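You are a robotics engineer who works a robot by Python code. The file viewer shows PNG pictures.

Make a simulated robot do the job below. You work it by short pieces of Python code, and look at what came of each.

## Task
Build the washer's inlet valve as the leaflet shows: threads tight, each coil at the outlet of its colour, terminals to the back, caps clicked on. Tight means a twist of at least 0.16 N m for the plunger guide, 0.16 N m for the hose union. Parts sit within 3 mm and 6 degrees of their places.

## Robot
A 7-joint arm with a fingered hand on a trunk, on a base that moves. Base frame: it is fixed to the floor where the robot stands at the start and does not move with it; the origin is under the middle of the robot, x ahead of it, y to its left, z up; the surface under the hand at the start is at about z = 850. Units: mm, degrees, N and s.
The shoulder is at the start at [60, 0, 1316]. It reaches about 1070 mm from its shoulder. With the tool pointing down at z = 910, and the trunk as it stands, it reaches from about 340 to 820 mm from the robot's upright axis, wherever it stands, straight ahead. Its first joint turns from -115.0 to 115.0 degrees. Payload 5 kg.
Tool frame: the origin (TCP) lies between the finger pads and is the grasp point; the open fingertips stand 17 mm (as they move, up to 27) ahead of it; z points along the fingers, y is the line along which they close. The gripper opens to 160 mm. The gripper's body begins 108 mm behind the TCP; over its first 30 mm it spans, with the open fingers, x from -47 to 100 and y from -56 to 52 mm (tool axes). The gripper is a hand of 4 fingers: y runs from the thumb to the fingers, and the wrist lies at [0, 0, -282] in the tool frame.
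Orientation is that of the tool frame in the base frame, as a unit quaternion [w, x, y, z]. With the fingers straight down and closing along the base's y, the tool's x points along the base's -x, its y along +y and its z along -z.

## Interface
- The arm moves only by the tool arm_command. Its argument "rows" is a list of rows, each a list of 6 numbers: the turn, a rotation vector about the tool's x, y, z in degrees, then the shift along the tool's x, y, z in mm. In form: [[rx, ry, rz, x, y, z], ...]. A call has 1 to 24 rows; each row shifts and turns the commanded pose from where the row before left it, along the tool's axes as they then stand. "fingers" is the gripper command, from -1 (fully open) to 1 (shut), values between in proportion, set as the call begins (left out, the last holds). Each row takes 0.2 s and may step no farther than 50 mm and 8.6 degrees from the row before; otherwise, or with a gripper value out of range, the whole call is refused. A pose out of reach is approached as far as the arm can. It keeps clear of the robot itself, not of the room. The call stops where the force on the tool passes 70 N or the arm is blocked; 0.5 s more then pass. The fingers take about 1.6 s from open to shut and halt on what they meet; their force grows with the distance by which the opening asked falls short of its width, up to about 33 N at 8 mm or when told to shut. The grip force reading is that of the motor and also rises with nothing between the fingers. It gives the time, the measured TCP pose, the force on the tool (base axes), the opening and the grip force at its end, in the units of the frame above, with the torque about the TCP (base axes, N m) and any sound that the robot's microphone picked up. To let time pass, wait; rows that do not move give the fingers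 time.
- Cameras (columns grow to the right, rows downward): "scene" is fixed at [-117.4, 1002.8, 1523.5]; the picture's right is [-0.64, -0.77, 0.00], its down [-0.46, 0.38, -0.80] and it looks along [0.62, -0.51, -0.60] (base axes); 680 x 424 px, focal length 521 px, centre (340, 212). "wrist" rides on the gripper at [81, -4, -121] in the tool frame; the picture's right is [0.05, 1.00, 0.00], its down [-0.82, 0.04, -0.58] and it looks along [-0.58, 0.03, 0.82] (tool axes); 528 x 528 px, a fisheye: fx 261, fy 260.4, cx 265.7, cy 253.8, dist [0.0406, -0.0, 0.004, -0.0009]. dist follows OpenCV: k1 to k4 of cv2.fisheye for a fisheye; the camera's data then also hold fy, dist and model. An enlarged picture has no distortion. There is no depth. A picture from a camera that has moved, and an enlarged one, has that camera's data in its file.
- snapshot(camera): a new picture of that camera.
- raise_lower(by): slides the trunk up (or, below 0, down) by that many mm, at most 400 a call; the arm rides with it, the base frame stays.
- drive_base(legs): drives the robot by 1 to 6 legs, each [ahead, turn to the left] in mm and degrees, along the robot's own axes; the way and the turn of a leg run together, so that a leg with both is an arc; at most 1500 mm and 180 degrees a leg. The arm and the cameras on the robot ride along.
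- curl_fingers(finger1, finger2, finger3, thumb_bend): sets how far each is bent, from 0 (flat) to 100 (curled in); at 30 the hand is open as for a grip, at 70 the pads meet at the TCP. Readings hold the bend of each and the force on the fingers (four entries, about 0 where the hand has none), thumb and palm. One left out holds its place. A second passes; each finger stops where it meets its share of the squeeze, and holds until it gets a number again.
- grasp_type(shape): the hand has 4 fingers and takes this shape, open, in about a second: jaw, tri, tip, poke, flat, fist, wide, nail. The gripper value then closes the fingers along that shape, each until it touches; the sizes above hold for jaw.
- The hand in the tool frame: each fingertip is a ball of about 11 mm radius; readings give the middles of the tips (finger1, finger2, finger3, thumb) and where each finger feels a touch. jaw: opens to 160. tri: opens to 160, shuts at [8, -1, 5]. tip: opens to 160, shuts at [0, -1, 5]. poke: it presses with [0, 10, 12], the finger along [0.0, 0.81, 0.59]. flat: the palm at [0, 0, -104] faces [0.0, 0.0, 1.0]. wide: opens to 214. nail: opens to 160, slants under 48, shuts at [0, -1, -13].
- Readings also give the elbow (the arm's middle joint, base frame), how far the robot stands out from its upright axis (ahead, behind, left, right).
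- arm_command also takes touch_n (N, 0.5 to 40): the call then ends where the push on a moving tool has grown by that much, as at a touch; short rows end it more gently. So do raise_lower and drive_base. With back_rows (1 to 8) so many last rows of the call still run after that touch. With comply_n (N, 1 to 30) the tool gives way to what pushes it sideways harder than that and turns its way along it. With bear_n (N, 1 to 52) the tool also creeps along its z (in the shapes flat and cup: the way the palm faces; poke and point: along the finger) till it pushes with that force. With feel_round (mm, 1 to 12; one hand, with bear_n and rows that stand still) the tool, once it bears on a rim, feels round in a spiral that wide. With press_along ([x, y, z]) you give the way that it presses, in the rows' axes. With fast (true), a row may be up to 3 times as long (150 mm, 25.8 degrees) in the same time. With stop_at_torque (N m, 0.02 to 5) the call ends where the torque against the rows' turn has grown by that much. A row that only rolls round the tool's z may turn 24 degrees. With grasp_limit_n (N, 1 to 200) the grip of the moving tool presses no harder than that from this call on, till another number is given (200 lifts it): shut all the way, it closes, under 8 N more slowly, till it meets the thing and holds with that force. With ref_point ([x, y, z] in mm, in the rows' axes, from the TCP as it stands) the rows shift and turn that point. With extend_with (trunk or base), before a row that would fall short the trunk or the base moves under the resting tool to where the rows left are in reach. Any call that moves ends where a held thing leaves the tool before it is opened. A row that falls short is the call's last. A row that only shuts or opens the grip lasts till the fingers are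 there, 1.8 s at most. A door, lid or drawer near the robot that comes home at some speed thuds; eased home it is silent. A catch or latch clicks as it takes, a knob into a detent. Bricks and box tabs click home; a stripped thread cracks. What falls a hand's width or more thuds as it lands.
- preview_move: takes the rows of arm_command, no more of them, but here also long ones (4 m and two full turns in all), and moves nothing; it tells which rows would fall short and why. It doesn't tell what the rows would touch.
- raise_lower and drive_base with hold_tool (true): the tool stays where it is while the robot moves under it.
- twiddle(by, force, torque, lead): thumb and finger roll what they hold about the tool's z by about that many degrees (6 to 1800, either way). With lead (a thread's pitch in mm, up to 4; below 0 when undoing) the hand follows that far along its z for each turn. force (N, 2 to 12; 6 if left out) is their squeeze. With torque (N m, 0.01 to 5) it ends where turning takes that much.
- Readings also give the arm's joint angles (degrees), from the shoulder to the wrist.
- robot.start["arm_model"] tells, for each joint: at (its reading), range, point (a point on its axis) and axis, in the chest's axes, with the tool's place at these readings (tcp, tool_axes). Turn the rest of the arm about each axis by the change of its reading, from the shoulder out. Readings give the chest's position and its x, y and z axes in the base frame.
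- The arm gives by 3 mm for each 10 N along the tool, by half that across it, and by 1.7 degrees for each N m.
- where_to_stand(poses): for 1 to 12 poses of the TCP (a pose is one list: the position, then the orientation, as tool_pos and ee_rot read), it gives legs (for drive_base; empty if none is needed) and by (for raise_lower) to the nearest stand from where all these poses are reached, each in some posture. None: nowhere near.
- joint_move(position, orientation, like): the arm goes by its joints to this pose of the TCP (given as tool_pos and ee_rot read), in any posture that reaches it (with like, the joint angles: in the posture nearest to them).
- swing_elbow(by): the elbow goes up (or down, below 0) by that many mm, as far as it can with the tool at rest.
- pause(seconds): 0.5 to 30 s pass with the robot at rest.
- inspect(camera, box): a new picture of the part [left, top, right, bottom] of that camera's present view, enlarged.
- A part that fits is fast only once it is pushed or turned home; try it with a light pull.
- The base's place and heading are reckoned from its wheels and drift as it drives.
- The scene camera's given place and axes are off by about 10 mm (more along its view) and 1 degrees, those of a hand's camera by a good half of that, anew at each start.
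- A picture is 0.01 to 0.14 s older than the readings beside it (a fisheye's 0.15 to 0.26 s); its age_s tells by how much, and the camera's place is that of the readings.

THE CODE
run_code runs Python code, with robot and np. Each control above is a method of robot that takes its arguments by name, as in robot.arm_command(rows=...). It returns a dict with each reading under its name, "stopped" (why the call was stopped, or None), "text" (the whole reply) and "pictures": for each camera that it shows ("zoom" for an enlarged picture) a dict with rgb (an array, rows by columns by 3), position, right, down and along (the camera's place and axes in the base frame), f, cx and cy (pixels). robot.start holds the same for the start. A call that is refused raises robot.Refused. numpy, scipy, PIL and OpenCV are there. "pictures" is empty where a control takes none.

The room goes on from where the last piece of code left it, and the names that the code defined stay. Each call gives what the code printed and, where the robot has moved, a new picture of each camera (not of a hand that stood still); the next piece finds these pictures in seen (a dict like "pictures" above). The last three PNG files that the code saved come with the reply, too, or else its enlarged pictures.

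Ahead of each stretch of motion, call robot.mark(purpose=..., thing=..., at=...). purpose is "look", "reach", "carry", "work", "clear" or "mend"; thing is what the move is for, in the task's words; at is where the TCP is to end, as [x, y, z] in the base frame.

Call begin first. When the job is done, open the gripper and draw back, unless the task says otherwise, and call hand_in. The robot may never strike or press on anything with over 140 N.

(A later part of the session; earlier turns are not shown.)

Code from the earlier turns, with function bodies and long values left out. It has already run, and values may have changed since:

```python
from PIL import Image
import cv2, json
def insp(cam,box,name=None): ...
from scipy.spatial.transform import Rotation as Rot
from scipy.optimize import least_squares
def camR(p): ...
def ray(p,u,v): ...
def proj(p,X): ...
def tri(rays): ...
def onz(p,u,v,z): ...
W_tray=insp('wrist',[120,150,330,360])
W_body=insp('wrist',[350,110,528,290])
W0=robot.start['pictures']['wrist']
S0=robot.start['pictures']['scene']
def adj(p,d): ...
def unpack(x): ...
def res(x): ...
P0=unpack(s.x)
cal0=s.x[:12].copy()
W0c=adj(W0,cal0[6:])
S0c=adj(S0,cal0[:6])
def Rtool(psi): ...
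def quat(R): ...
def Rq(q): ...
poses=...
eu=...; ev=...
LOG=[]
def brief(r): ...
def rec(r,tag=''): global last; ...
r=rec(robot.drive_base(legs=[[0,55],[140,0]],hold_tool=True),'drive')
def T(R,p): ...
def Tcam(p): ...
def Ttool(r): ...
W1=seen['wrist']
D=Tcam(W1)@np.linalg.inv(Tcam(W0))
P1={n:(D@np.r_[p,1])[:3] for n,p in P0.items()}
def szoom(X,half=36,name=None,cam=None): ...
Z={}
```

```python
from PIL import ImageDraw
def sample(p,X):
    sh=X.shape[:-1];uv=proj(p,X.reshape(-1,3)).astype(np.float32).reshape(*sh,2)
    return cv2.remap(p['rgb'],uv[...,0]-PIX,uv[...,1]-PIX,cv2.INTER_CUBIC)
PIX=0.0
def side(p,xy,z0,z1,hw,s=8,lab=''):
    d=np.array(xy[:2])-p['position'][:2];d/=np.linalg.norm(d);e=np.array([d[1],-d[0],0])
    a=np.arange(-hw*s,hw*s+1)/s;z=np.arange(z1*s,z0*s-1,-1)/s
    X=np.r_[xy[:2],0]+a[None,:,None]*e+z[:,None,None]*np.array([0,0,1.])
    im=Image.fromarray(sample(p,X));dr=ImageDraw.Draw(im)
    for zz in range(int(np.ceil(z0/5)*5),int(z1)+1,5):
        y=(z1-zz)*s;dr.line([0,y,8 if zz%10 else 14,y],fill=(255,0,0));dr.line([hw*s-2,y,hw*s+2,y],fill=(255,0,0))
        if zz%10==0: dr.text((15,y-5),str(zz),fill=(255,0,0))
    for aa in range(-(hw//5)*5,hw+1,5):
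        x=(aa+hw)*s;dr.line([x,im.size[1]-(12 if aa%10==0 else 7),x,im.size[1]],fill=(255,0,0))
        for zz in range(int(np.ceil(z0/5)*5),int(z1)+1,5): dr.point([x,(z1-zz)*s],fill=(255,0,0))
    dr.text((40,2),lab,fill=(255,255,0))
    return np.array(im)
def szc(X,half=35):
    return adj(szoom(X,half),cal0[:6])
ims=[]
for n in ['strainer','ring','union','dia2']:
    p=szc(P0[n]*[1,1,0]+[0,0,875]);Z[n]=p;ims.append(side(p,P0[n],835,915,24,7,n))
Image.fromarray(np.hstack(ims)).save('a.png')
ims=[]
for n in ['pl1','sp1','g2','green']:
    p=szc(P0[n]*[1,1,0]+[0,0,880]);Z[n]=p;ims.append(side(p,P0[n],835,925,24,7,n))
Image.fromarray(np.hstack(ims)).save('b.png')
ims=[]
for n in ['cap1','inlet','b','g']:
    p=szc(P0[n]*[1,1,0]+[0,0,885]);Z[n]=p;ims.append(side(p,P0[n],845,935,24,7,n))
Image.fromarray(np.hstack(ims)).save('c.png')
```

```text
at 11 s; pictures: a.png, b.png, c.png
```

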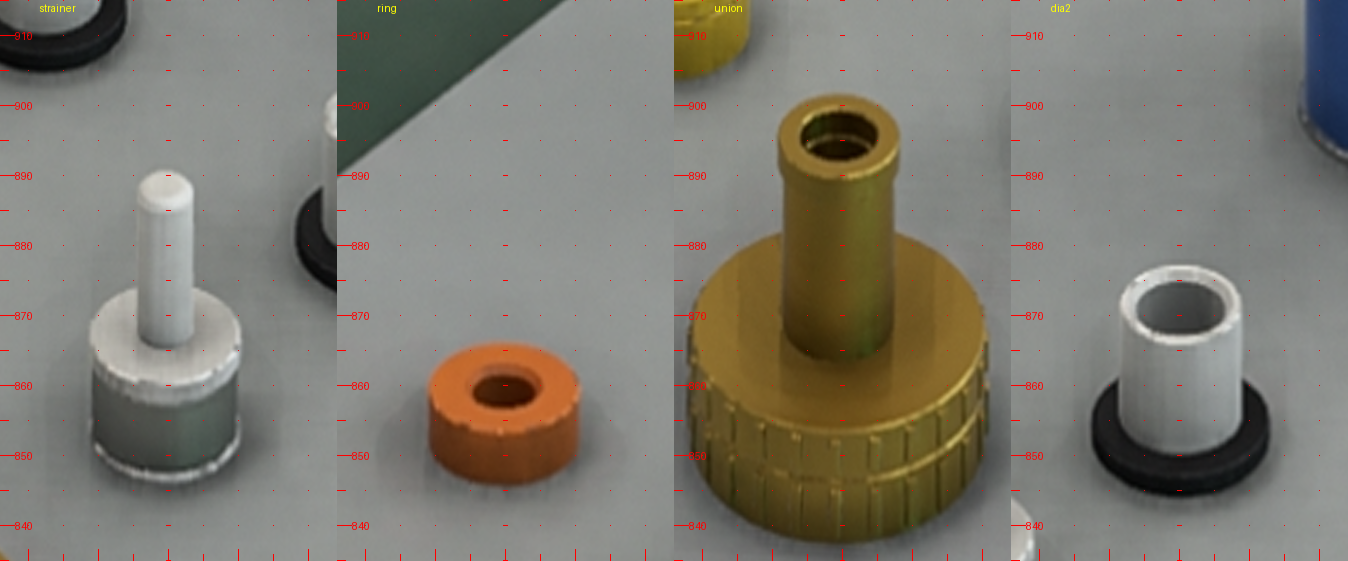

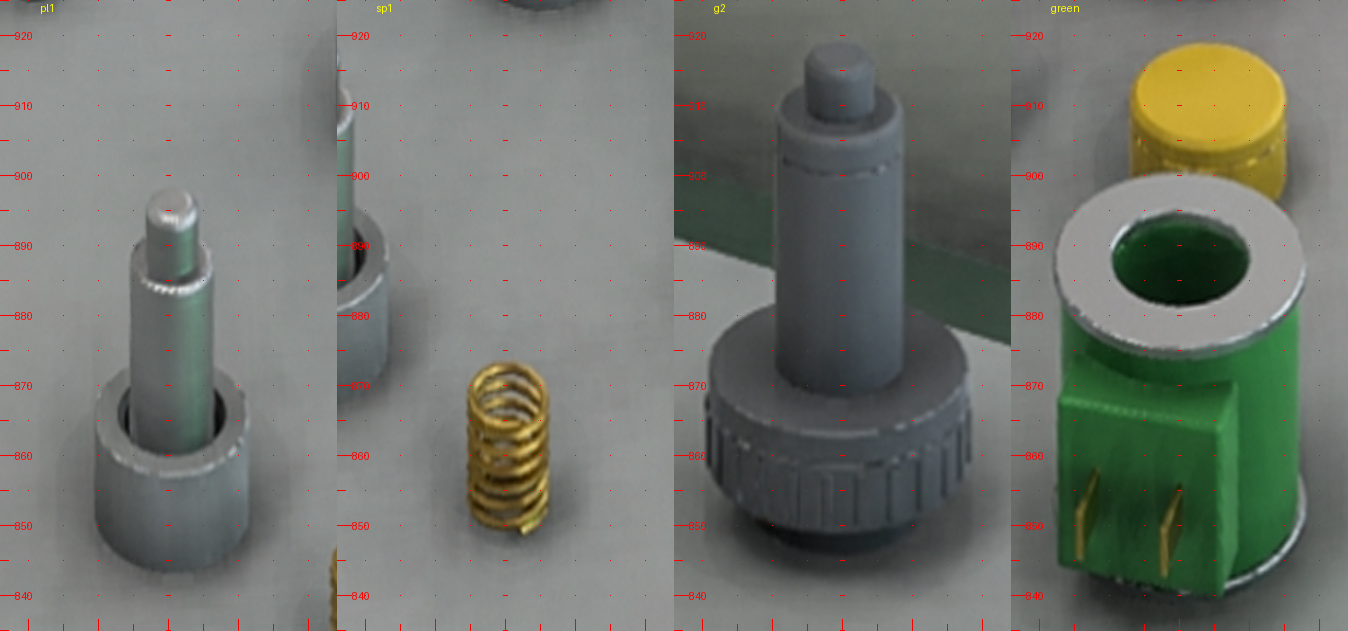

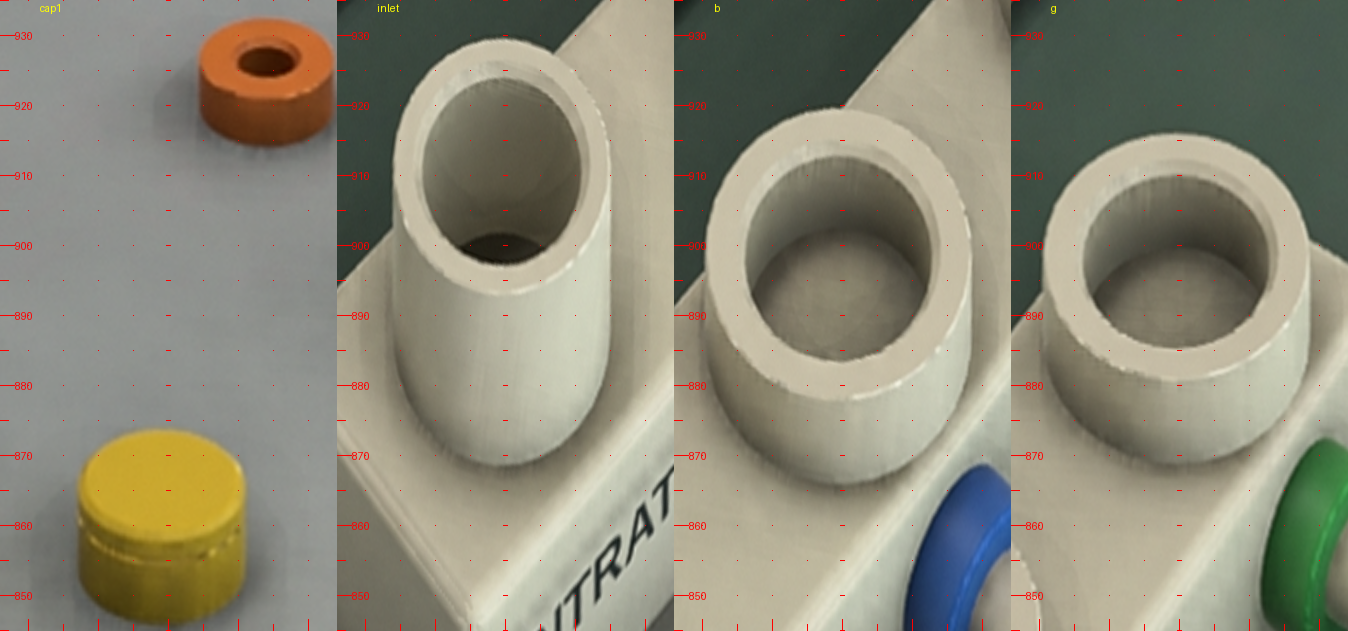

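```python
Tc=Ttool(last).copy()   # my estimate of the commanded pose
def g_of(w): return float(np.clip(1-w/80.,-1,1))
def rows_from(T0,Ts):
    rows=[];A=T0
    for B in Ts:
        d=np.linalg.inv(A)@B
        rows.append([float(x) for x in np.r_[Rot.from_matrix(d[:3,:3]).as_rotvec(degrees=True),d[:3,3]]]);A=B
    return rows
def psi_of(M): return np.degrees(np.arctan2(-M[1,0],-M[0,0]))
def path(wps,psi=None,vmax=40,wmax=7.5,rad=25,T0=None,acc=14,vend=6):
    """smooth path through waypoints (corners rounded), yaw blended along the way"""
    T0=Tc if T0 is None else T0
    P=[T0[:3,3]]+[np.array(w,float) for w in wps]
    pts_=[P[0]]
    for i in range(1,len(P)-1):
        a,b,c=P[i-1],P[i],P[i+1];la,lc=np.linalg.norm(b-a),np.linalg.norm(c-b)
        if la<1e-6 or lc<1e-6: continue
        ra,rc=min(rad,la*.45),min(rad,lc*.45)
        p0,p2=b+(a-b)/la*ra,b+(c-b)/lc*rc
        pts_+=[(1-t)**2*p0+2*t*(1-t)*b+t*t*p2 for t in np.linspace(0,1,12)]
    pts_.append(P[-1]);pts_=np.array(pts_)
    sl=np.r_[0,np.cumsum(np.linalg.norm(np.diff(pts_,axis=0),axis=1))];L=sl[-1]
    p0=psi_of(T0);psi=p0 if psi is None else psi
    dpsi=(psi-p0+180)%360-180
    for n in range(1,200):
        k=np.arange(n);v=np.minimum(np.minimum(acc*(k+.7),vend+acc*.8*(n-1-k)),vmax)
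        if v.sum()>=L and (v.max()/v.sum()*abs(dpsi)<=wmax): break
    f=np.cumsum(v)/v.sum()
    tilt=Rot.from_matrix(Rtool(p0).T@T0[:3,:3]).as_rotvec()
    Ts=[]
    for x in f:
        p=np.array([np.interp(x*L,sl,pts_[:,j]) for j in range(3)]) if L>0 else P[-1]
        Ts.append(T(Rtool(p0+dpsi*x)@Rot.from_rotvec(tilt*(1-x)).as_matrix(),p))
    return Ts
def run(Ts,tag='',w=None,still=0,**kw):
    global Tc
    rows=rows_from(Tc,Ts)+[[0.]*6]*still
    if w is not None: kw['fingers']=g_of(w)
    for i in range(0,len(rows),24):
        r=rec(robot.arm_command(rows=rows[i:i+24],**kw),tag)
        if r['stopped']: Tc=Ttool(r);break
    else:
        if Ts: Tc=Ts[-1].copy()
    d=np.array(r['tool_pos'])-Tc[:3,3];dr=Rot.from_matrix(Rq(r['ee_rot'])@Tc[:3,:3].T).as_rotvec(degrees=True)
    print(tag,brief(r),'dev',d,dr, [l for l in r['text'].split('\n') if 'sound' in l or 'short' in l or 'heard' in l])
    return r
def go(wps,psi=None,tag='',w=None,still=0,kw={},**pk): return run(path(wps,psi,**pk),tag,w,still,**kw)
robot.mark(purpose='reach',thing='strainer',at=[*map(float,P1['strainer'][:2]),889])
r=rec(robot.grasp_type(shape='tip'));print(r['text'])
xy=P1['strainer'][:2]
r=go([[*xy,985]],psi=20.4,tag='hover',w=26);print(r['text'])
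```

```text
time: 12.2
tool_pos: [352.0, 408.9, 1102.0]
ee_rot: [0.0, -0.008, 1.0, 0.002]
ft_force: [1.0, -0.2, -0.5]
moment: [0.02, -0.02, -0.01]
gripper_width: 160.0
finger_force: 0.0
shape: tip
bend: [6.0, 30.0, 6.0, 24.0]
finger forces: [0.0, 0.0, 0.1, 0.1, 0.1, 0.0]
fingertips: [[30.3, 119.5, -11.4], [-0.3, 90.0, 6.6], [-30.6, 119.2, -11.5], [0.3, -93.8, 3.6]]
joint angles: [14.2, 9.0, 3.7, 138.0, -10.6, 38.1, -54.7]
elbow: [181.5, 231.8, 1692.7]
trunk travel left (down, up): [-925.0, 65.0]
robot x, y, heading: [72.1, 110.8, 55.7]
stands out: [536.0, 302.0, 345.0, 345.0]
chest position: [75.0, 112.3, 1315.3]
chest axes: [[0.5601, 0.8284, -0.0001], [-0.8284, 0.5601, 0.0], [0.0, 0.0001, 1.0]]
hover t=14.9 pos=[630.1, 401.2, 982.0] F=[1.3, -0.4, 0.2] M=[0.0, 0.0, 0.0] w=26.4 ff=14.3 stop=None dev [ 2.47 -0.21 -3.  ] [ 0.21  0.15 -0.01] []
time: 14.9
tool_pos: [630.1, 401.2, 982.0]
ee_rot: [-0.001, -0.177, 0.984, 0.002]
ft_force: [1.3, -0.4, 0.2]
moment: [0.0, 0.0, 0.0]
gripper_width: 26.4
finger_force: 14.3
shape: tip
bend: [4.0, 70.0, 4.0, 62.0]
finger forces: [0.1, 0.0, 0.0, 0.0, 0.0, 0.0]
fingertips: [[29.5, 122.1, -13.4], [-0.5, 13.4, 3.0], [-30.0, 121.5, -12.9], [0.0, -27.0, 3.5]]
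joint angles: [34.9, 46.2, 4.8, 96.9, -16.6, 43.2, -92.8]
elbow: [396.1, 273.1, 1558.1]
joints allow a turn about the tool's z of: [340.0, -100.0]
trunk travel left (down, up): [-925.0, 65.0]
robot x, y, heading: [72.1, 110.8, 55.7]
stands out: [664.0, 302.0, 345.0, 373.0]
chest position: [75.2, 112.2, 1315.3]
chest axes: [[0.5601, 0.8284, -0.0001], [-0.8284, 0.5601, 0.0001], [0.0001, 0.0, 1.0]]
at 15 s; pictures: scene, wrist
```

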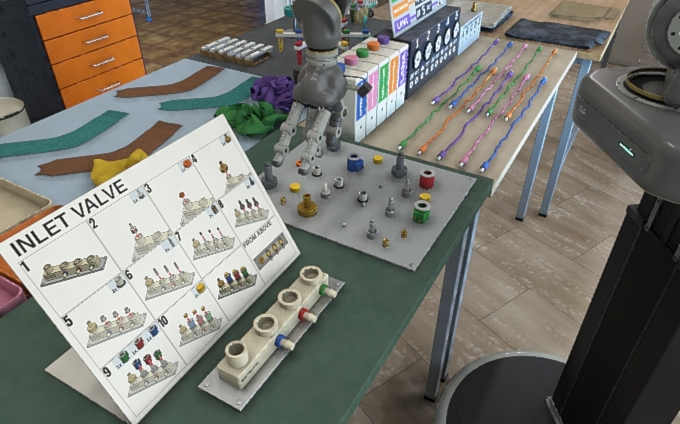

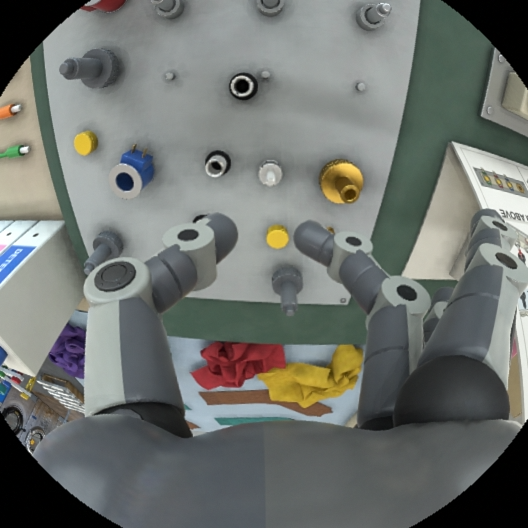

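```python
r=rec(robot.snapshot(camera='wrist'));print(r['text']);W2=r['pictures']['wrist'];print(np.linalg.inv(Ttool(r))@Tcam(W2),W2['position'])
a=insp('wrist',[170,140,370,340],'a.png')
b=insp('scene',[255,90,375,190],'b.png')
c=insp('wrist',[200,60,380,240],'c.png')
```

```text
taken
Traceback (most recent call last):
  File "code13", line 2, in <module>
    r=rec(robot.snapshot(camera='wrist'));print(r['text']);W2=r['pictures']['wrist'];print(np.linalg.inv(Ttool(r))@Tcam(W2),W2['position'])
                                                                                                         ~~~~~^^^
  File "code10", line 5, in Ttool
    def Ttool(r): return T(Rq(r['ee_rot']),r['tool_pos'])
                              ~^^^^^^^^^^
KeyError: 'ee_rot'
at 15 s; pictures: none, as the robot has not moved
```

```python
W2=LOG[-1][1]['pictures']['wrist'];LOG.pop();last=LOG[-1][1]
print(last['pictures'].keys());print(np.linalg.inv(Ttool(last))@Tcam(W2),W2['position'],seen['wrist']['position'],last['pictures']['wrist']['position'])
a=insp('wrist',[170,140,370,340],'a.png')
b=insp('scene',[255,90,375,190],'b.png')
c=insp('wrist',[200,60,380,240],'c.png')
```

```text
dict_keys([])
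Traceback (most recent call last):
  File "code14", line 3, in <module>
    print(last['pictures'].keys());print(np.linalg.inv(Ttool(last))@Tcam(W2),W2['position'],seen['wrist']['position'],last['pictures']['wrist']['position'])
                                                                                                                      ~~~~~~~~~~~~~~~~^^^^^^^^^
KeyError: 'wrist'
at 15 s; pictures: none, as the robot has not moved
```

```python
print(np.linalg.inv(Ttool(last))@Tcam(W2),W2['position'],seen['wrist']['position'])
a=insp('wrist',[170,140,370,340],'a.png')
b=insp('scene',[255,90,375,190],'b.png')
c=insp('wrist',[200,60,380,240],'c.png')
```

```text
[[   0.05   -0.82   -0.58   81.83]
 [   1.      0.04    0.03   -5.38]
 [   0.     -0.58    0.82 -123.22]
 [   0.      0.      0.      1.  ]] [ 555.6  367.2 1105.3] [ 555.6  367.2 1105.3]
at 15 s; pictures: a.png, b.png, c.png
```

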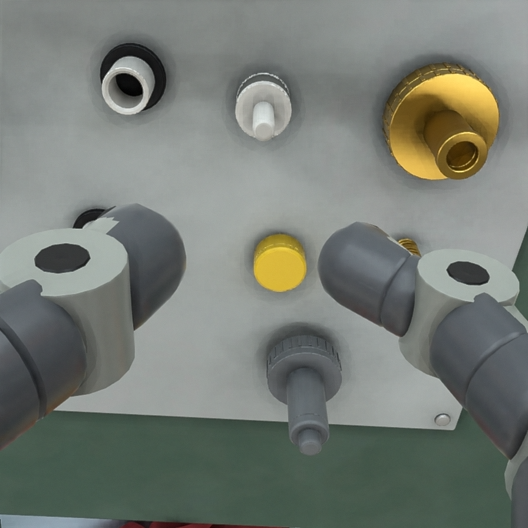

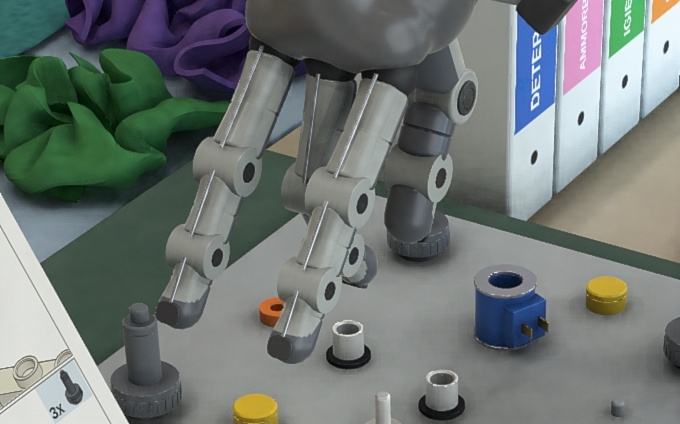

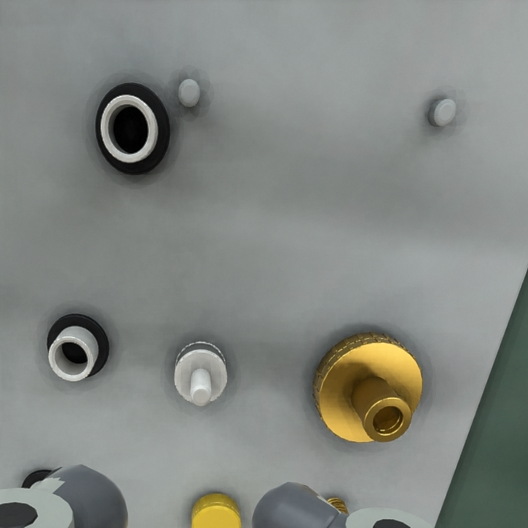

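```python
lib='''
from scipy.ndimage import map_coordinates, gaussian_filter, gaussian_filter1d
PIX=0.5
# segments: (r_out, r_in, z0, z1), origin at the bottom middle
MOD={'strainer':[(10.7,0,0,14),(4,0,14,35.5)],
'ring':[(10.8,4.7,0,7)],
'union':[(21,0,0,16),(8,0,16,38.5),(8.7,5.6,38.5,42.5)],
'dia':[(12.7,0,0,3),(8.8,6.5,3,19)],
'pl':[(6,0,0,34),(3.7,0,34,42)],
'plh':[(11,7.2,0,13),(6,0,13,34),(3.7,0,34,42)],
'sp':[(5.8,4.2,0,16)],
'g':[(13,0,0,8),(18.7,0,8,20),(9,0,20,56),(5,0,56,63.5)],
'coil':[(17.7,0,0,1),(17,0,1,35),(17.7,9.8,35,36)],
'cap':[(12,0,0,12)],
'inlet':[(15.5,11.35,-25,0)],'sock':[(19,13.3,-12,0)],
'rivet':[(4,0,0,1)]}
def inside(segs,Q,eps=.15):
    r=np.hypot(Q[...,0],Q[...,1]);z=Q[...,2];m=np.zeros(r.shape,bool)
    for ro,ri,z0,z1 in segs: m|=(r<ro-eps)&(r>ri+eps*(ri>0)-1e-9)&(z>z0+eps*0-1e-6)&(z<z1-eps*0+1e-6)
    return m
def edges(segs,M,cam,occ=(),step=1.0,skip=()):
    """visible edge points (part frame) with tangents and ids (segment, kind, angle or height)"""
    Mi=np.linalg.inv(M);c=Mi[:3,:3]@cam+Mi[:3,3];Pn=[];Tn=[];Id=[]
    for i,(ro,ri,z0,z1) in enumerate(segs):
        for kind,r,z in((0,ro,z1),(1,ro,z0),(2,ri,z1)):
            if r<=0 or (i,kind) in skip: continue
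            a=np.linspace(0,2*np.pi,max(16,int(2*np.pi*r/step)),endpoint=False)
            Pn.append(np.c_[r*np.cos(a),r*np.sin(a),a*0+z]);Tn.append(np.c_[-np.sin(a),np.cos(a),a*0]);Id.append(np.c_[a*0+i,a*0+kind,a,a*0])
        d=np.hypot(c[0],c[1])
        if d>ro*1.3 and z1-z0>2 and (i,3) not in skip:
            for sg in(-1,1):
                a=np.arctan2(c[1],c[0])+sg*np.arccos(ro/d);f=np.linspace(.08,.92,max(2,int((z1-z0)/step*min(1,1.5*d/np.linalg.norm(c)))))
                Pn.append(np.c_[f*0+ro*np.cos(a),f*0+ro*np.sin(a),z0+f*(z1-z0)]);Tn.append(np.c_[f*0,f*0,f*0+1]);Id.append(np.c_[f*0+i,f*0+3,f*0+a,f])
    Pn,Tn,Id=map(np.vstack,(Pn,Tn,Id))
    dv=c-Pn;dv/=np.linalg.norm(dv,axis=1)[:,None]
    ts=np.r_[np.arange(.6,10,.4),np.arange(10,110,1.)]
    Q=Pn[:,None]+dv[:,None]*ts[None,:,None]
    vis=~inside(segs,Q).any(1)
    if len(occ):
        Qw=Q@M[:3,:3].T+M[:3,3]
        for o in occ: vis&=~o(Qw).any(1)
    return Pn[vis],Tn[vis],Id[vis]
def idpts(segs,Id):
    S=np.array(segs,float)[Id[:,0].astype(int)];k=Id[:,1]
    r=np.where(k==2,S[:,1],S[:,0]);z=np.where(k==1,S[:,2],np.where(k==3,S[:,2]+Id[:,3]*(S[:,3]-S[:,2]),S[:,3]))
    return np.c_[r*np.cos(Id[:,2]),r*np.sin(Id[:,2]),z]
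def capsule(a,b,r):
    a=np.array(a,float);b=np.array(b,float)
    def f(Q):
        t=np.clip(((Q-a)@(b-a))/max((b-a)@(b-a),1e-9),0,1);return np.linalg.norm(Q-a-t[...,None]*(b-a),axis=-1)<r
    return f
def solid(segs,M,grow=.7):
    Mi=np.linalg.inv(M);sg=[(a+grow,max(b-grow,0),c,d) for a,b,c,d in segs]
    return lambda Q:inside(sg,Q@Mi[:3,:3].T+Mi[:3,3])
def prep(p):
    if '_f' not in p: p['_f']=gaussian_filter(np.sqrt(p['rgb'].astype(np.float32))*16,(.8,.8,0))
    return p['_f']
def search(p,uv,nv,w):
    im=prep(p);s=np.arange(-np.ceil(w)-1,np.ceil(w)+1.01,.5);tv=np.c_[-nv[:,1],nv[:,0]]
    pr=0
    for o in(-2,0,2):
        C=uv[:,None]+nv[:,None]*s[None,:,None]+tv[:,None]*o-PIX
        pr=pr+np.stack([map_coordinates(im[...,k],[C[...,1],C[...,0]],order=1,mode='nearest') for k in range(3)],-1)/3
    g=np.linalg.norm(np.gradient(pr,axis=1),axis=-1)*2
    gw=g*np.exp(-.5*(s/(w*.9))**2);j=np.clip(gw[:,1:-1].argmax(1)+1,1,len(s)-2);i=np.arange(len(j))
    a,b,c=g[i,j-1],g[i,j],g[i,j+1];den=a-2*b+c
    off=s[j]+.5*np.clip(np.where(den<-1e-6,.5*(a-c)/np.minimum(den,-1e-6),0),-1,1)
    H,Wd=im.shape[:2];ok=(uv[:,0]>w+2)&(uv[:,0]<Wd-w-2)&(uv[:,1]>w+2)&(uv[:,1]<H-w-2)&(b>=a)&(b>=c)
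    return off,np.where(ok,np.clip((b-1.5)/8,0,1),0)
def pose_of(x,M0,piv=0):
    R=Rot.from_rotvec(np.radians([x[3],x[4],0])).as_matrix()@M0[:3,:3]
    pv=np.array([0,0,piv]);return T(R,M0[:3,3]+x[:3]+M0[:3,:3]@pv-R@pv)
def fit(segs,M0,pics,sig=(5,5,1e-3,1e-3,1e-3),occ=(),wins=(2.5,1.5,.8,.5),dims=None,skip=(),piv=0,step=1.0,coarse=0):
    """sig: prior sigmas of x,y,z (mm) and tilts (deg); dims: list of (seg,col) or lists of such that are fitted too"""
    sig=np.array(sig,float);dims=dims or [];x=np.zeros(5+len(dims))
    def sg(x):
        S=[list(s) for s in segs]
        for d,v in zip(dims,x[5:]):
            for i,c in (d if isinstance(d,list) else [d]): S[i][c]+=v
        return S
    if coarse:
        p=pics[0];Pn,Tn,Id=edges(segs,M0,np.array(p['position']),occ,step,skip);X=Pn@M0[:3,:3].T+M0[:3,3]
        im=prep(p);gy,gx=np.gradient(gaussian_filter(im,(1,1,0)),axis=(0,1))
        t=proj(p,X+Tn@M0[:3,:3].T*.1)-proj(p,X);t/=np.linalg.norm(t,axis=1)[:,None];nv=np.c_[-t[:,1],t[:,0]];best=(-1,0,0)
        for dx in np.arange(-coarse,coarse+.01,.5):
            for dy in np.arange(-coarse,coarse+.01,.5):
                uv=(proj(p,X+[dx,dy,0])-PIX).round().astype(int);u=np.clip(uv[:,0],0,im.shape[1]-1);v=np.clip(uv[:,1],0,im.shape[0]-1)
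                sc=np.minimum(np.linalg.norm(gx[v,u]*nv[:,:1]+gy[v,u]*nv[:,1:],axis=1),8).sum()
                if sc>best[0]: best=(sc,dx,dy)
        x[0],x[1]=best[1:]
    for wmm in wins:
        M=pose_of(x,M0,piv);S=sg(x);obs=[]
        for p in pics:
            Pn,Tn,Id=edges(S,M,np.array(p['position']),occ,step,skip);X=Pn@M[:3,:3].T+M[:3,3]
            if len(X)<4: continue
            uv=proj(p,X);t=proj(p,X+Tn@M[:3,:3].T*.1)-uv;t/=np.linalg.norm(t,axis=1)[:,None];nv=np.c_[-t[:,1],t[:,0]]
            sc=np.linalg.norm(proj(p,X.mean(0)+np.array(p['right']))-proj(p,X.mean(0)))
            off,wt=search(p,uv,nv,max(wmm*sc,1.5));obs.append((p,Id,uv+nv*off[:,None],nv,wt,sc))
        def res(x,scale):
            M=pose_of(x,M0,piv);S=sg(x);r=[]
            for p,Id,q,nv,wt,sc in obs:
                e=((proj(p,idpts(S,Id)@M[:3,:3].T+M[:3,3])-q)*nv).sum(1)/sc
                r.append(np.sign(e)*np.sqrt(np.log1p((e/scale)**2))*np.sqrt(wt)*scale/.5)
            return np.concatenate(r+[x[:5]/sig,x[5:]/2.])
        s=least_squares(res,x,args=(max(.2,wmm*.35),),x_scale=np.r_[np.minimum(sig,1),np.ones(len(dims))]);x=s.x
    M=pose_of(x,M0,piv);S=sg(x);es=[]
    for p,Id,q,nv,wt,sc in obs:
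        e=((proj(p,idpts(S,Id)@M[:3,:3].T+M[:3,3])-q)*nv).sum(1)/sc;es.append(round(float((wt*(abs(e)<.3)).sum()/max(len(wt),1)),2))
    sd=np.sqrt(np.diag(np.linalg.pinv(s.jac.T@s.jac)))
    return dict(M=M,p=M[:3,3].copy(),x=x,segs=S,q=es,sd=sd,occ=occ,skip=skip)
def draw(p,fits,crop=None,size=440,lab=''):
    fits=fits if isinstance(fits,list) else [fits];U=[]
    for f in fits:
        Pn,_,_=edges(f['segs'],f['M'],np.array(p['position']),f.get('occ',()),1.2,f.get('skip',()))
        if len(Pn): U.append(proj(p,Pn@f['M'][:3,:3].T+f['M'][:3,3]))
    U=np.vstack(U);lo,hi=U.min(0),U.max(0);c=(lo+hi)/2;h=max(hi-lo)/2*(crop or 1.3)
    k=size/(2*h);A=np.array([[k,0,-(c[0]-h-.5)*k-.5],[0,k,-(c[1]-h-.5)*k-.5]])
    im=Image.fromarray(cv2.warpAffine(p['rgb'],A,(size,size),flags=cv2.INTER_CUBIC));d=ImageDraw.Draw(im)
    for u,v in (U-(c-h))*k-.5: d.ellipse([u-.8,v-.8,u+.8,v+.8],fill=(255,0,255))
    d.text((3,3),lab,fill=(255,255,0));return np.array(im)
def sheet(ims,name,n=3):
    h=max(i.shape[0] for i in ims);w=max(i.shape[1] for i in ims);n=min(n,len(ims))
    o=np.zeros((h*((len(ims)+n-1)//n),w*n,3),np.uint8)
    for k,i in enumerate(ims): o[k//n*h:k//n*h+i.shape[0],k%n*w:k%n*w+i.shape[1]]=i
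    Image.fromarray(o).save(name)
def At(p): return T(np.eye(3),np.array(p,float))
'''
open('lib.py','w').write(lib);exec(lib)
def setpose(p,M):
    q=dict(p);q['right'],q['down'],q['along']=M[:3,0],M[:3,1],M[:3,2];q['position']=M[:3,3].copy();return q
def dT(d): return T(Rot.from_rotvec(np.radians(d[:3])).as_matrix(),d[3:6])
# first guesses in the present frame
Dz=T(Rot.from_euler('z',.95,degrees=True).as_matrix(),[0,0,0]);Dz[:3,3]=np.array(W1['position'])-Dz[:3,:3]@np.array(W0['position']);Dz[2,3]=0
HE=np.linalg.inv(Tcam(W0))@Tcam(W0c)      # correction of the wrist camera, in its own axes
TS=Dz@Tcam(S0c)                            # scene camera
ZT=852.5
P0['red']=onz(S0c,427,173,888);P0['g3']=onz(S0c,400,167,868);P0['cap3']=onz(S0c,378,157,865);P0['r']=(P0['b']+P0['g'])/2
kind={'strainer':'strainer','ring':'ring','union':'union','dia1':'dia','dia2':'dia','dia3':'dia','pl1':'plh','pl2':'plh','pl3':'plh','sp1':'sp','sp2':'sp','sp3':'sp','g1':'g','g2':'g','g3':'g','blue':'coil','green':'coil','red':'coil','cap1':'cap','cap2':'cap','cap3':'cap','inlet':'inlet','b':'sock','r':'sock','g':'sock'}
L={n:(Dz@np.r_[P0[n],1])[:3] for n in kind}
for n in L: L[n][2]={'inlet':912,'sock':899.3}.get(kind[n],ZT)
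def mid(n): s=np.array(MOD[kind[n]]);return np.array([0,0,(s[:,2].min()+s[:,3].max())/2]) if kind[n] not in('inlet','sock') else np.array([0,0,-3.])
def wz(X,half=44,W=None):
    W=W or Wnow;u,v=proj(setpose(W,Tcam(W)@HE),X)[0]
    u=np.clip(u,half,528-half);v=np.clip(v,half,528-half)
    return insp('wrist',[float(u-half),float(v-half),float(u+half),float(v+half)])
def wc(p): return setpose(p,Tcam(p)@HE)
def sz(X,half=35):
    u,v=proj(setpose(S0,TS),X)[0];u=np.clip(u,half*1.6,680-half*1.6);v=np.clip(v,half,424-half)
    return insp('scene',[float(u-half*1.6),float(v-half),float(u+half*1.6),float(v+half)])
def sc(p): return setpose(p,TS)
Wnow=W2
V2={n:wz(L[n]+mid(n)) for n in ['strainer','union','dia2','dia3','blue','cap1','cap3','g1','g3']}
VS={n:sz(L[n]+mid(n)) for n in kind}
ims=[]
for n in V2:
    f=fit(MOD[kind[n]],At(L[n]),[wc(V2[n])],coarse=7,wins=(1.5,1,.6));print(n,f['x'][:2],f['q']);ims.append(draw(wc(V2[n]),f,lab=n))
sheet(ims,'a.png')
```

```text
strainer [0.2  0.92] [0.48]
union [0.17 1.87] [0.63]
dia2 [-1.05  0.27] [0.76]
dia3 [-2.18  1.19] [0.61]
blue [-0.57 -1.48] [0.39]
cap1 [2.43 0.52] [0.81]
cap3 [-1.45 -0.4 ] [0.77]
g1 [2.16 1.86] [0.37]
g3 [-7.82  1.48] [0.14]
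at 15 s; pictures: a.png
```

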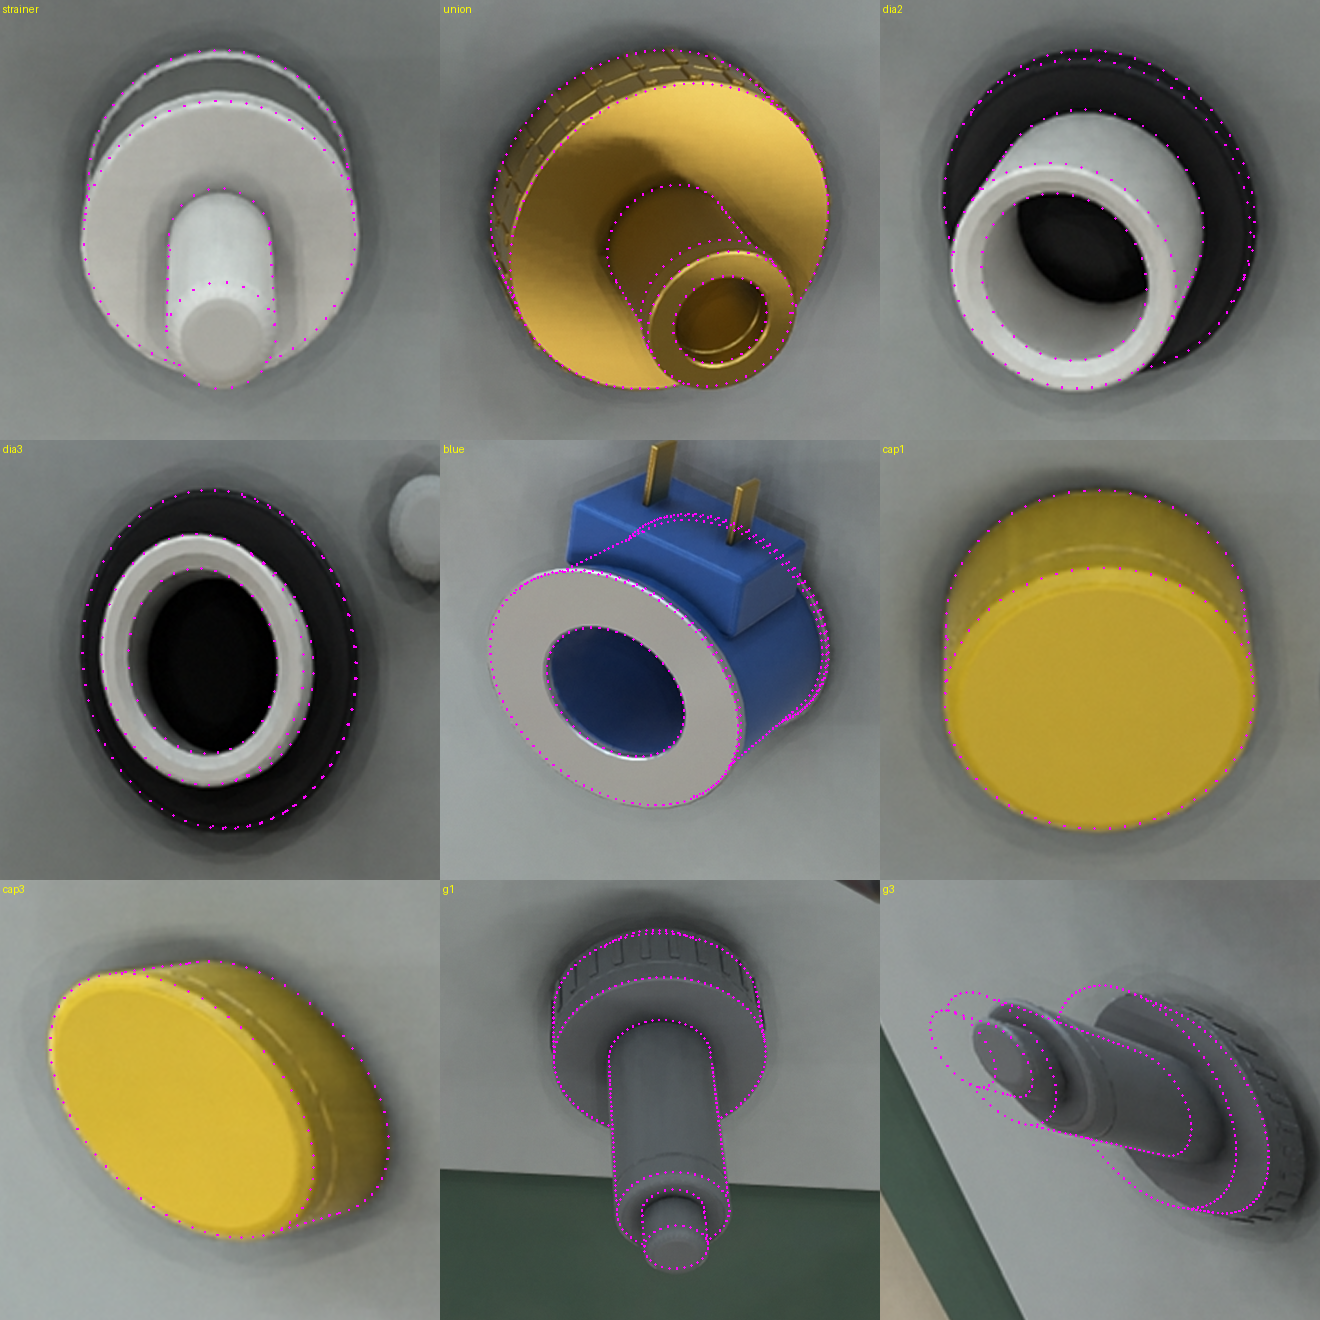

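```python
OBS=[]   # (view, name, direction in camera axes, sigma in mm at the part)
VIEW={}  # view -> (type, nominal pose)
def addobs(view,n,p,f,sig):
    X=f['M'][:3,:3]@mid(n)+f['p'];c=(X-p['position'])@camR(p);OBS.append((view,n,c/np.linalg.norm(c),sig))
ims=[];FS={}
for n in kind:
    p=sc(VS[n]);f=fit(MOD[kind[n]],At(L[n]),[p],coarse=12 if n in('g3','red','cap3') else 4,wins=(1.5,1,.7));FS[n]=f
    print(n,f['x'][:2],f['q'],end='; ');ims.append(draw(p,f,lab=n,size=260))
sheet(ims,'a.png',5)
```

```text
strainer [ 0.88 -0.42] [0.58]; ring [-0.37  0.18] [0.36]; union [0.62 0.09] [0.49]; dia1 [ 0.94 -0.75] [0.53]; dia2 [-0.58 -0.01] [0.53]; dia3 [-0.72  0.4 ] [0.57]; pl1 [-0.52 -0.33] [0.51]; pl2 [-0.38  0.15] [0.54]; pl3 [-0.51  0.44] [0.36]; sp1 [-0.69 -0.05] [0.56]; sp2 [ 0.18 -0.93] [0.49]; sp3 [-0.04  0.72] [0.51]; g1 [ 1.08 -0.26] [0.47]; g2 [-1.27  1.71] [0.12]; g3 [-8.61 10.21] [0.44]; blue [-1.19  0.13] [0.33]; green [-0.47  0.1 ] [0.42]; red [-0.44 -2.  ] [0.42]; cap1 [ 1.61 -0.25] [0.51]; cap2 [ 0.75 -0.34] [0.53]; cap3 [-1.87  1.87] [0.51]; inlet [-0.25  0.58] [0.48]; b [0.12 0.46] [0.52]; r [-0.15  0.55] [0.51]; g [-0.38  0.66] [0.48];
at 15 s; pictures: a.png
```

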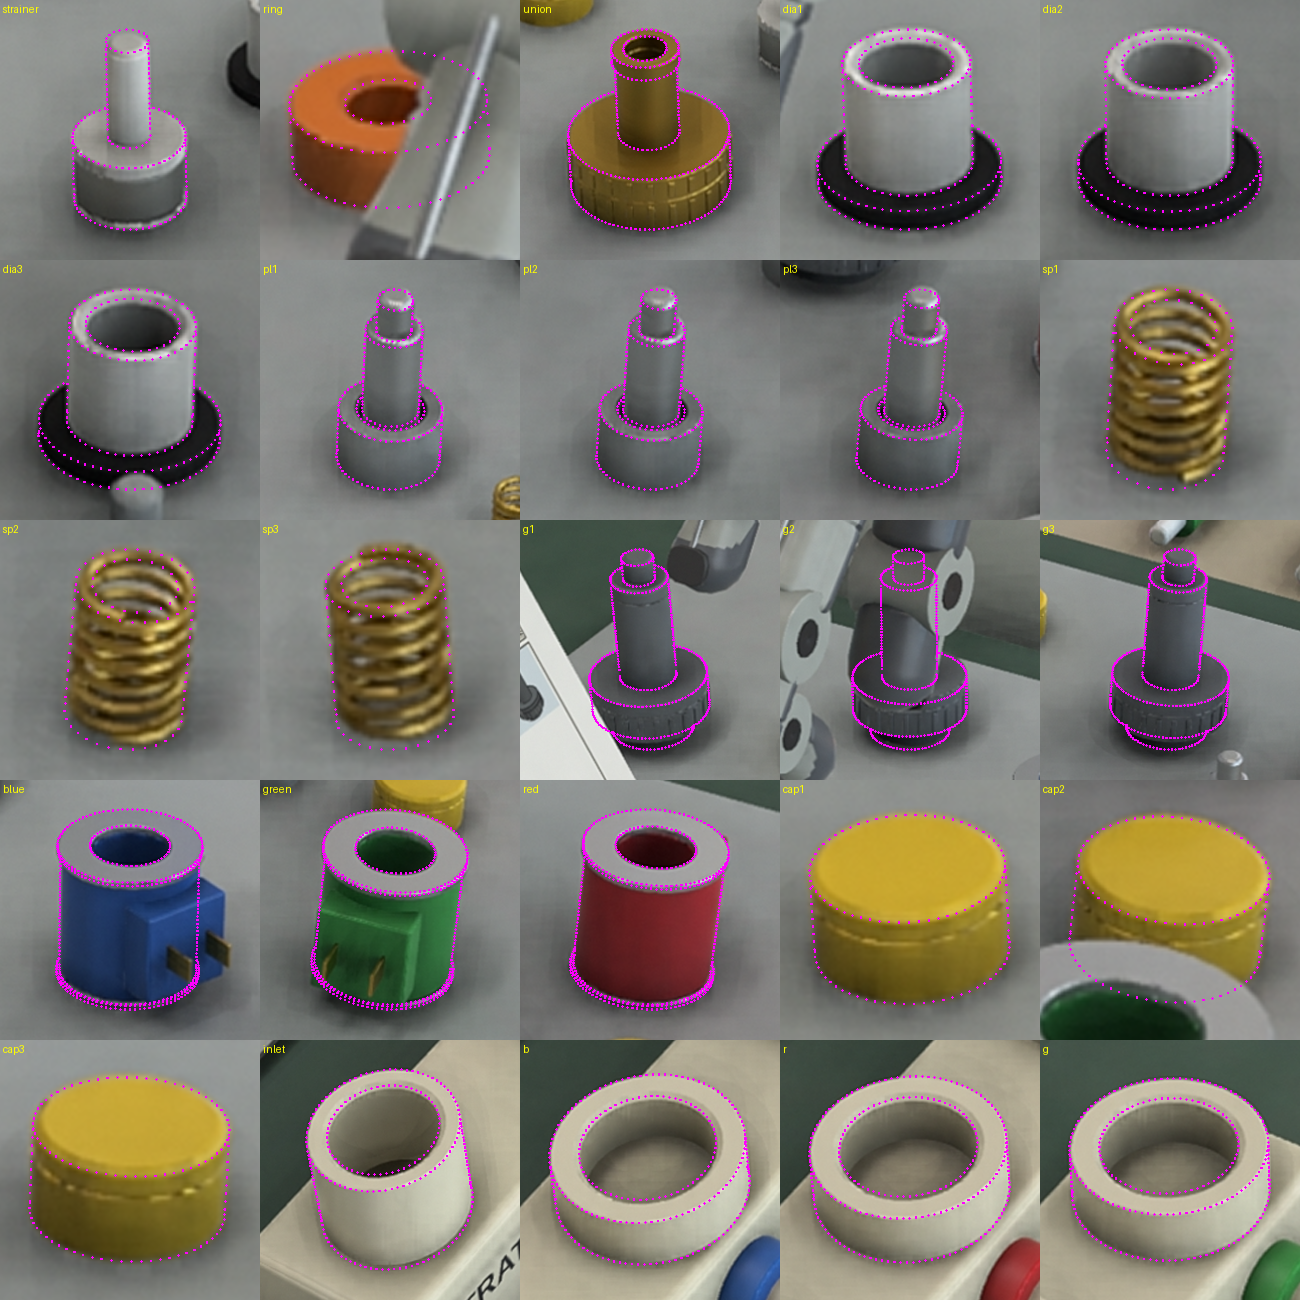

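```python
r=rec(robot.pause(seconds=0.5));print(brief(r),r['fingertips'],r['ee_rot'],r['bend'])
W2b=robot.snapshot(camera='wrist')['pictures']['wrist'];print(W2b['position'],np.linalg.inv(Ttool(r))@Tcam(W2b),np.linalg.inv(Tc)@Tcam(W2b))
OBS.clear()
for n in kind:
    if n=='g2':
        p=sc(Z['g2']);FS[n]=fit(MOD['g'],At(L[n]),[p],coarse=4,wins=(1.5,1,.7))
    addobs('S',n,sc(VS[n]),FS[n],.25 if kind[n] not in('sp','ring') else .5)
L['g3']=FS['g3']['p'].copy()
for n in V2:
    f=fit(MOD[kind[n]],At(L[n]),[wc(V2[n])],coarse=5,wins=(1.5,1,.6));addobs('w2',n,wc(V2[n]),f,.15)
VIEW['w2']=(Tcam(W2),.5,.1)
M0n=Dz@Tcam(W0);VIEW['w0']=(M0n,1.5,.25);ims=[]
for n in kind:
    if n in('red','r','g','sp3'):continue
    p=setpose(W_body if kind[n] in('inlet','sock') else W_tray,M0n@HE)
    f=fit(MOD[kind[n]],At(L[n]),[p],coarse=4,wins=(2,1.5,1.2),step=1.5);addobs('w0',n,p,f,.4);ims.append(draw(p,f,lab=n,size=200))
sheet(ims,'a.png',7)
TS0=Dz@Tcam(S0)
XTRA=[]
def BA(verbose=True):
    global HE,TS,ZT,VP,zs
    vs=list(VIEW);ns=list(L)
    def un(x):
        he=dT(x[:6]);ts=dT(np.r_[x[6:9],0,0,0])@TS0;ts[:3,3]=TS0[:3,3]+x[9:12]
        Pv={'S':ts}
        for i,v in enumerate(vs):
            d=x[15+6*i:21+6*i];M=VIEW[v][0].copy();M[:3,:3]=Rot.from_rotvec(np.radians(d[:3])).as_matrix()@M[:3,:3];M[:3,3]+=d[3:];Pv[v]=M@he
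        xy=x[15+6*len(vs):].reshape(-1,2)
        return he,Pv,{n:np.r_[xy[i],x[13] if kind[n]=='inlet' else x[14] if kind[n]=='sock' else x[12]] for i,n in enumerate(ns)}
    mids={n:mid(n) for n in ns}
    def res(x):
        he,Pv,Q=un(x);r=[]
        for v,n,d,sg in OBS:
            c=(Q[n]+mids[n]-Pv[v][:3,3])@Pv[v][:3,:3];r.append((c-d*(c@d))/sg)
        r+=[x[:3]/.5,x[3:6]/4,x[6:9]/.8,x[9:12]/8]
        for i,v in enumerate(vs): r+=[x[15+6*i:18+6*i]/VIEW[v][2],x[18+6*i:21+6*i]/VIEW[v][1]]
        for f in XTRA: r.append(np.atleast_1d(f(he,Pv,Q)))
        return np.concatenate(r)
    x0=np.r_[np.zeros(12),ZT,L['inlet'][2],L['b'][2],np.zeros(6*len(vs)),np.array([L[n][:2] for n in ns]).ravel()]
    s=least_squares(res,x0,loss='soft_l1',f_scale=2,x_scale='jac');HE,VP,Q=un(s.x);TS=VP['S'];ZT=s.x[12];L.update(Q)
    sd=np.sqrt(np.diag(np.linalg.pinv(s.jac.T@s.jac)))
    if verbose:
        print('HE',s.x[:6],sd[:6],'\nscene',s.x[6:12],'\nz',s.x[12:15],sd[12:15])
        for i,v in enumerate(vs):
            e=[np.linalg.norm(s.fun[3*k:3*k+3])*o[3] for k,o in enumerate(OBS) if o[0]==v];print(v,s.x[15+6*i:21+6*i],'rms',np.sqrt(np.mean(np.square(e))).round(2))
        e=[np.linalg.norm(s.fun[3*k:3*k+3])*o[3] for k,o in enumerate(OBS) if o[0]=='S'];print('S rms',np.sqrt(np.mean(np.square(e))).round(2))
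BA()
# tips
pt=insp('wrist',[195,185,345,335]);Image.fromarray(pt['rgb']).save('b.png')
Mt=Tc;tips=np.array(r['fingertips'])[[1,3]]@Mt[:3,:3].T+Mt[:3,3]
def drawtips(p,tips,rad=11):
    im=Image.fromarray(p['rgb']).resize((1056,1056),Image.LANCZOS);d=ImageDraw.Draw(im)
    for c in tips:
        v=c-p['position'];v/=np.linalg.norm(v);e1=np.cross(v,[0,0,1]);e1/=np.linalg.norm(e1);e2=np.cross(v,e1)
        a=np.linspace(0,6.28,60)[:,None]
        for u,w in proj(p,c+rad*(np.cos(a)*e1+np.sin(a)*e2))*2: d.ellipse([u-1,w-1,u+1,w+1],fill=(255,0,255))
    return np.array(im)
Image.fromarray(drawtips(wc(pt),tips)).save('b.png')
```

```text
t=15.4 pos=[629.8, 401.6, 982.0] F=[-0.1, 0.7, 0.8] M=[0.03, -0.01, 0.0] w=25.7 ff=0.1 stop=None [[30.1, 125.0, -14.2], [0.3, 23.3, 5.9], [-29.8, 124.9, -14.7], [0.4, -25.6, 3.7]] [0.0, -0.177, 0.984, 0.002] [1.0, 64.0, 1.0, 63.0]
[ 555.2  367.5 1105.3] [[   0.05   -0.82   -0.58   81.72]
 [   1.      0.04    0.03   -5.48]
 [   0.     -0.58    0.82 -123.38]
 [   0.      0.      0.      1.  ]] [[   0.05   -0.82   -0.58   79.71]
 [   1.      0.04    0.03   -6.53]
 [  -0.     -0.58    0.82 -120.3 ]
 [   0.      0.      0.      1.  ]]
HE [-0.24 -0.23 -0.6   0.03  0.53 -1.42] [0.19 0.25 0.3  3.55 3.61 3.7 ] 
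scene [-0.38 -0.28 -0.9   1.12 -1.91 -6.14] 
z [857.28 915.22 903.09] [4.06 4.05 4.05]
w2 [-0.    0.02  0.03  0.02 -0.    0.01] rms 0.06
w0 [-0.15 -0.19 -0.12 -0.24  0.07  0.14] rms 0.33
S rms 0.25
at 15 s; pictures: scene, wrist, a.png, b.png
```

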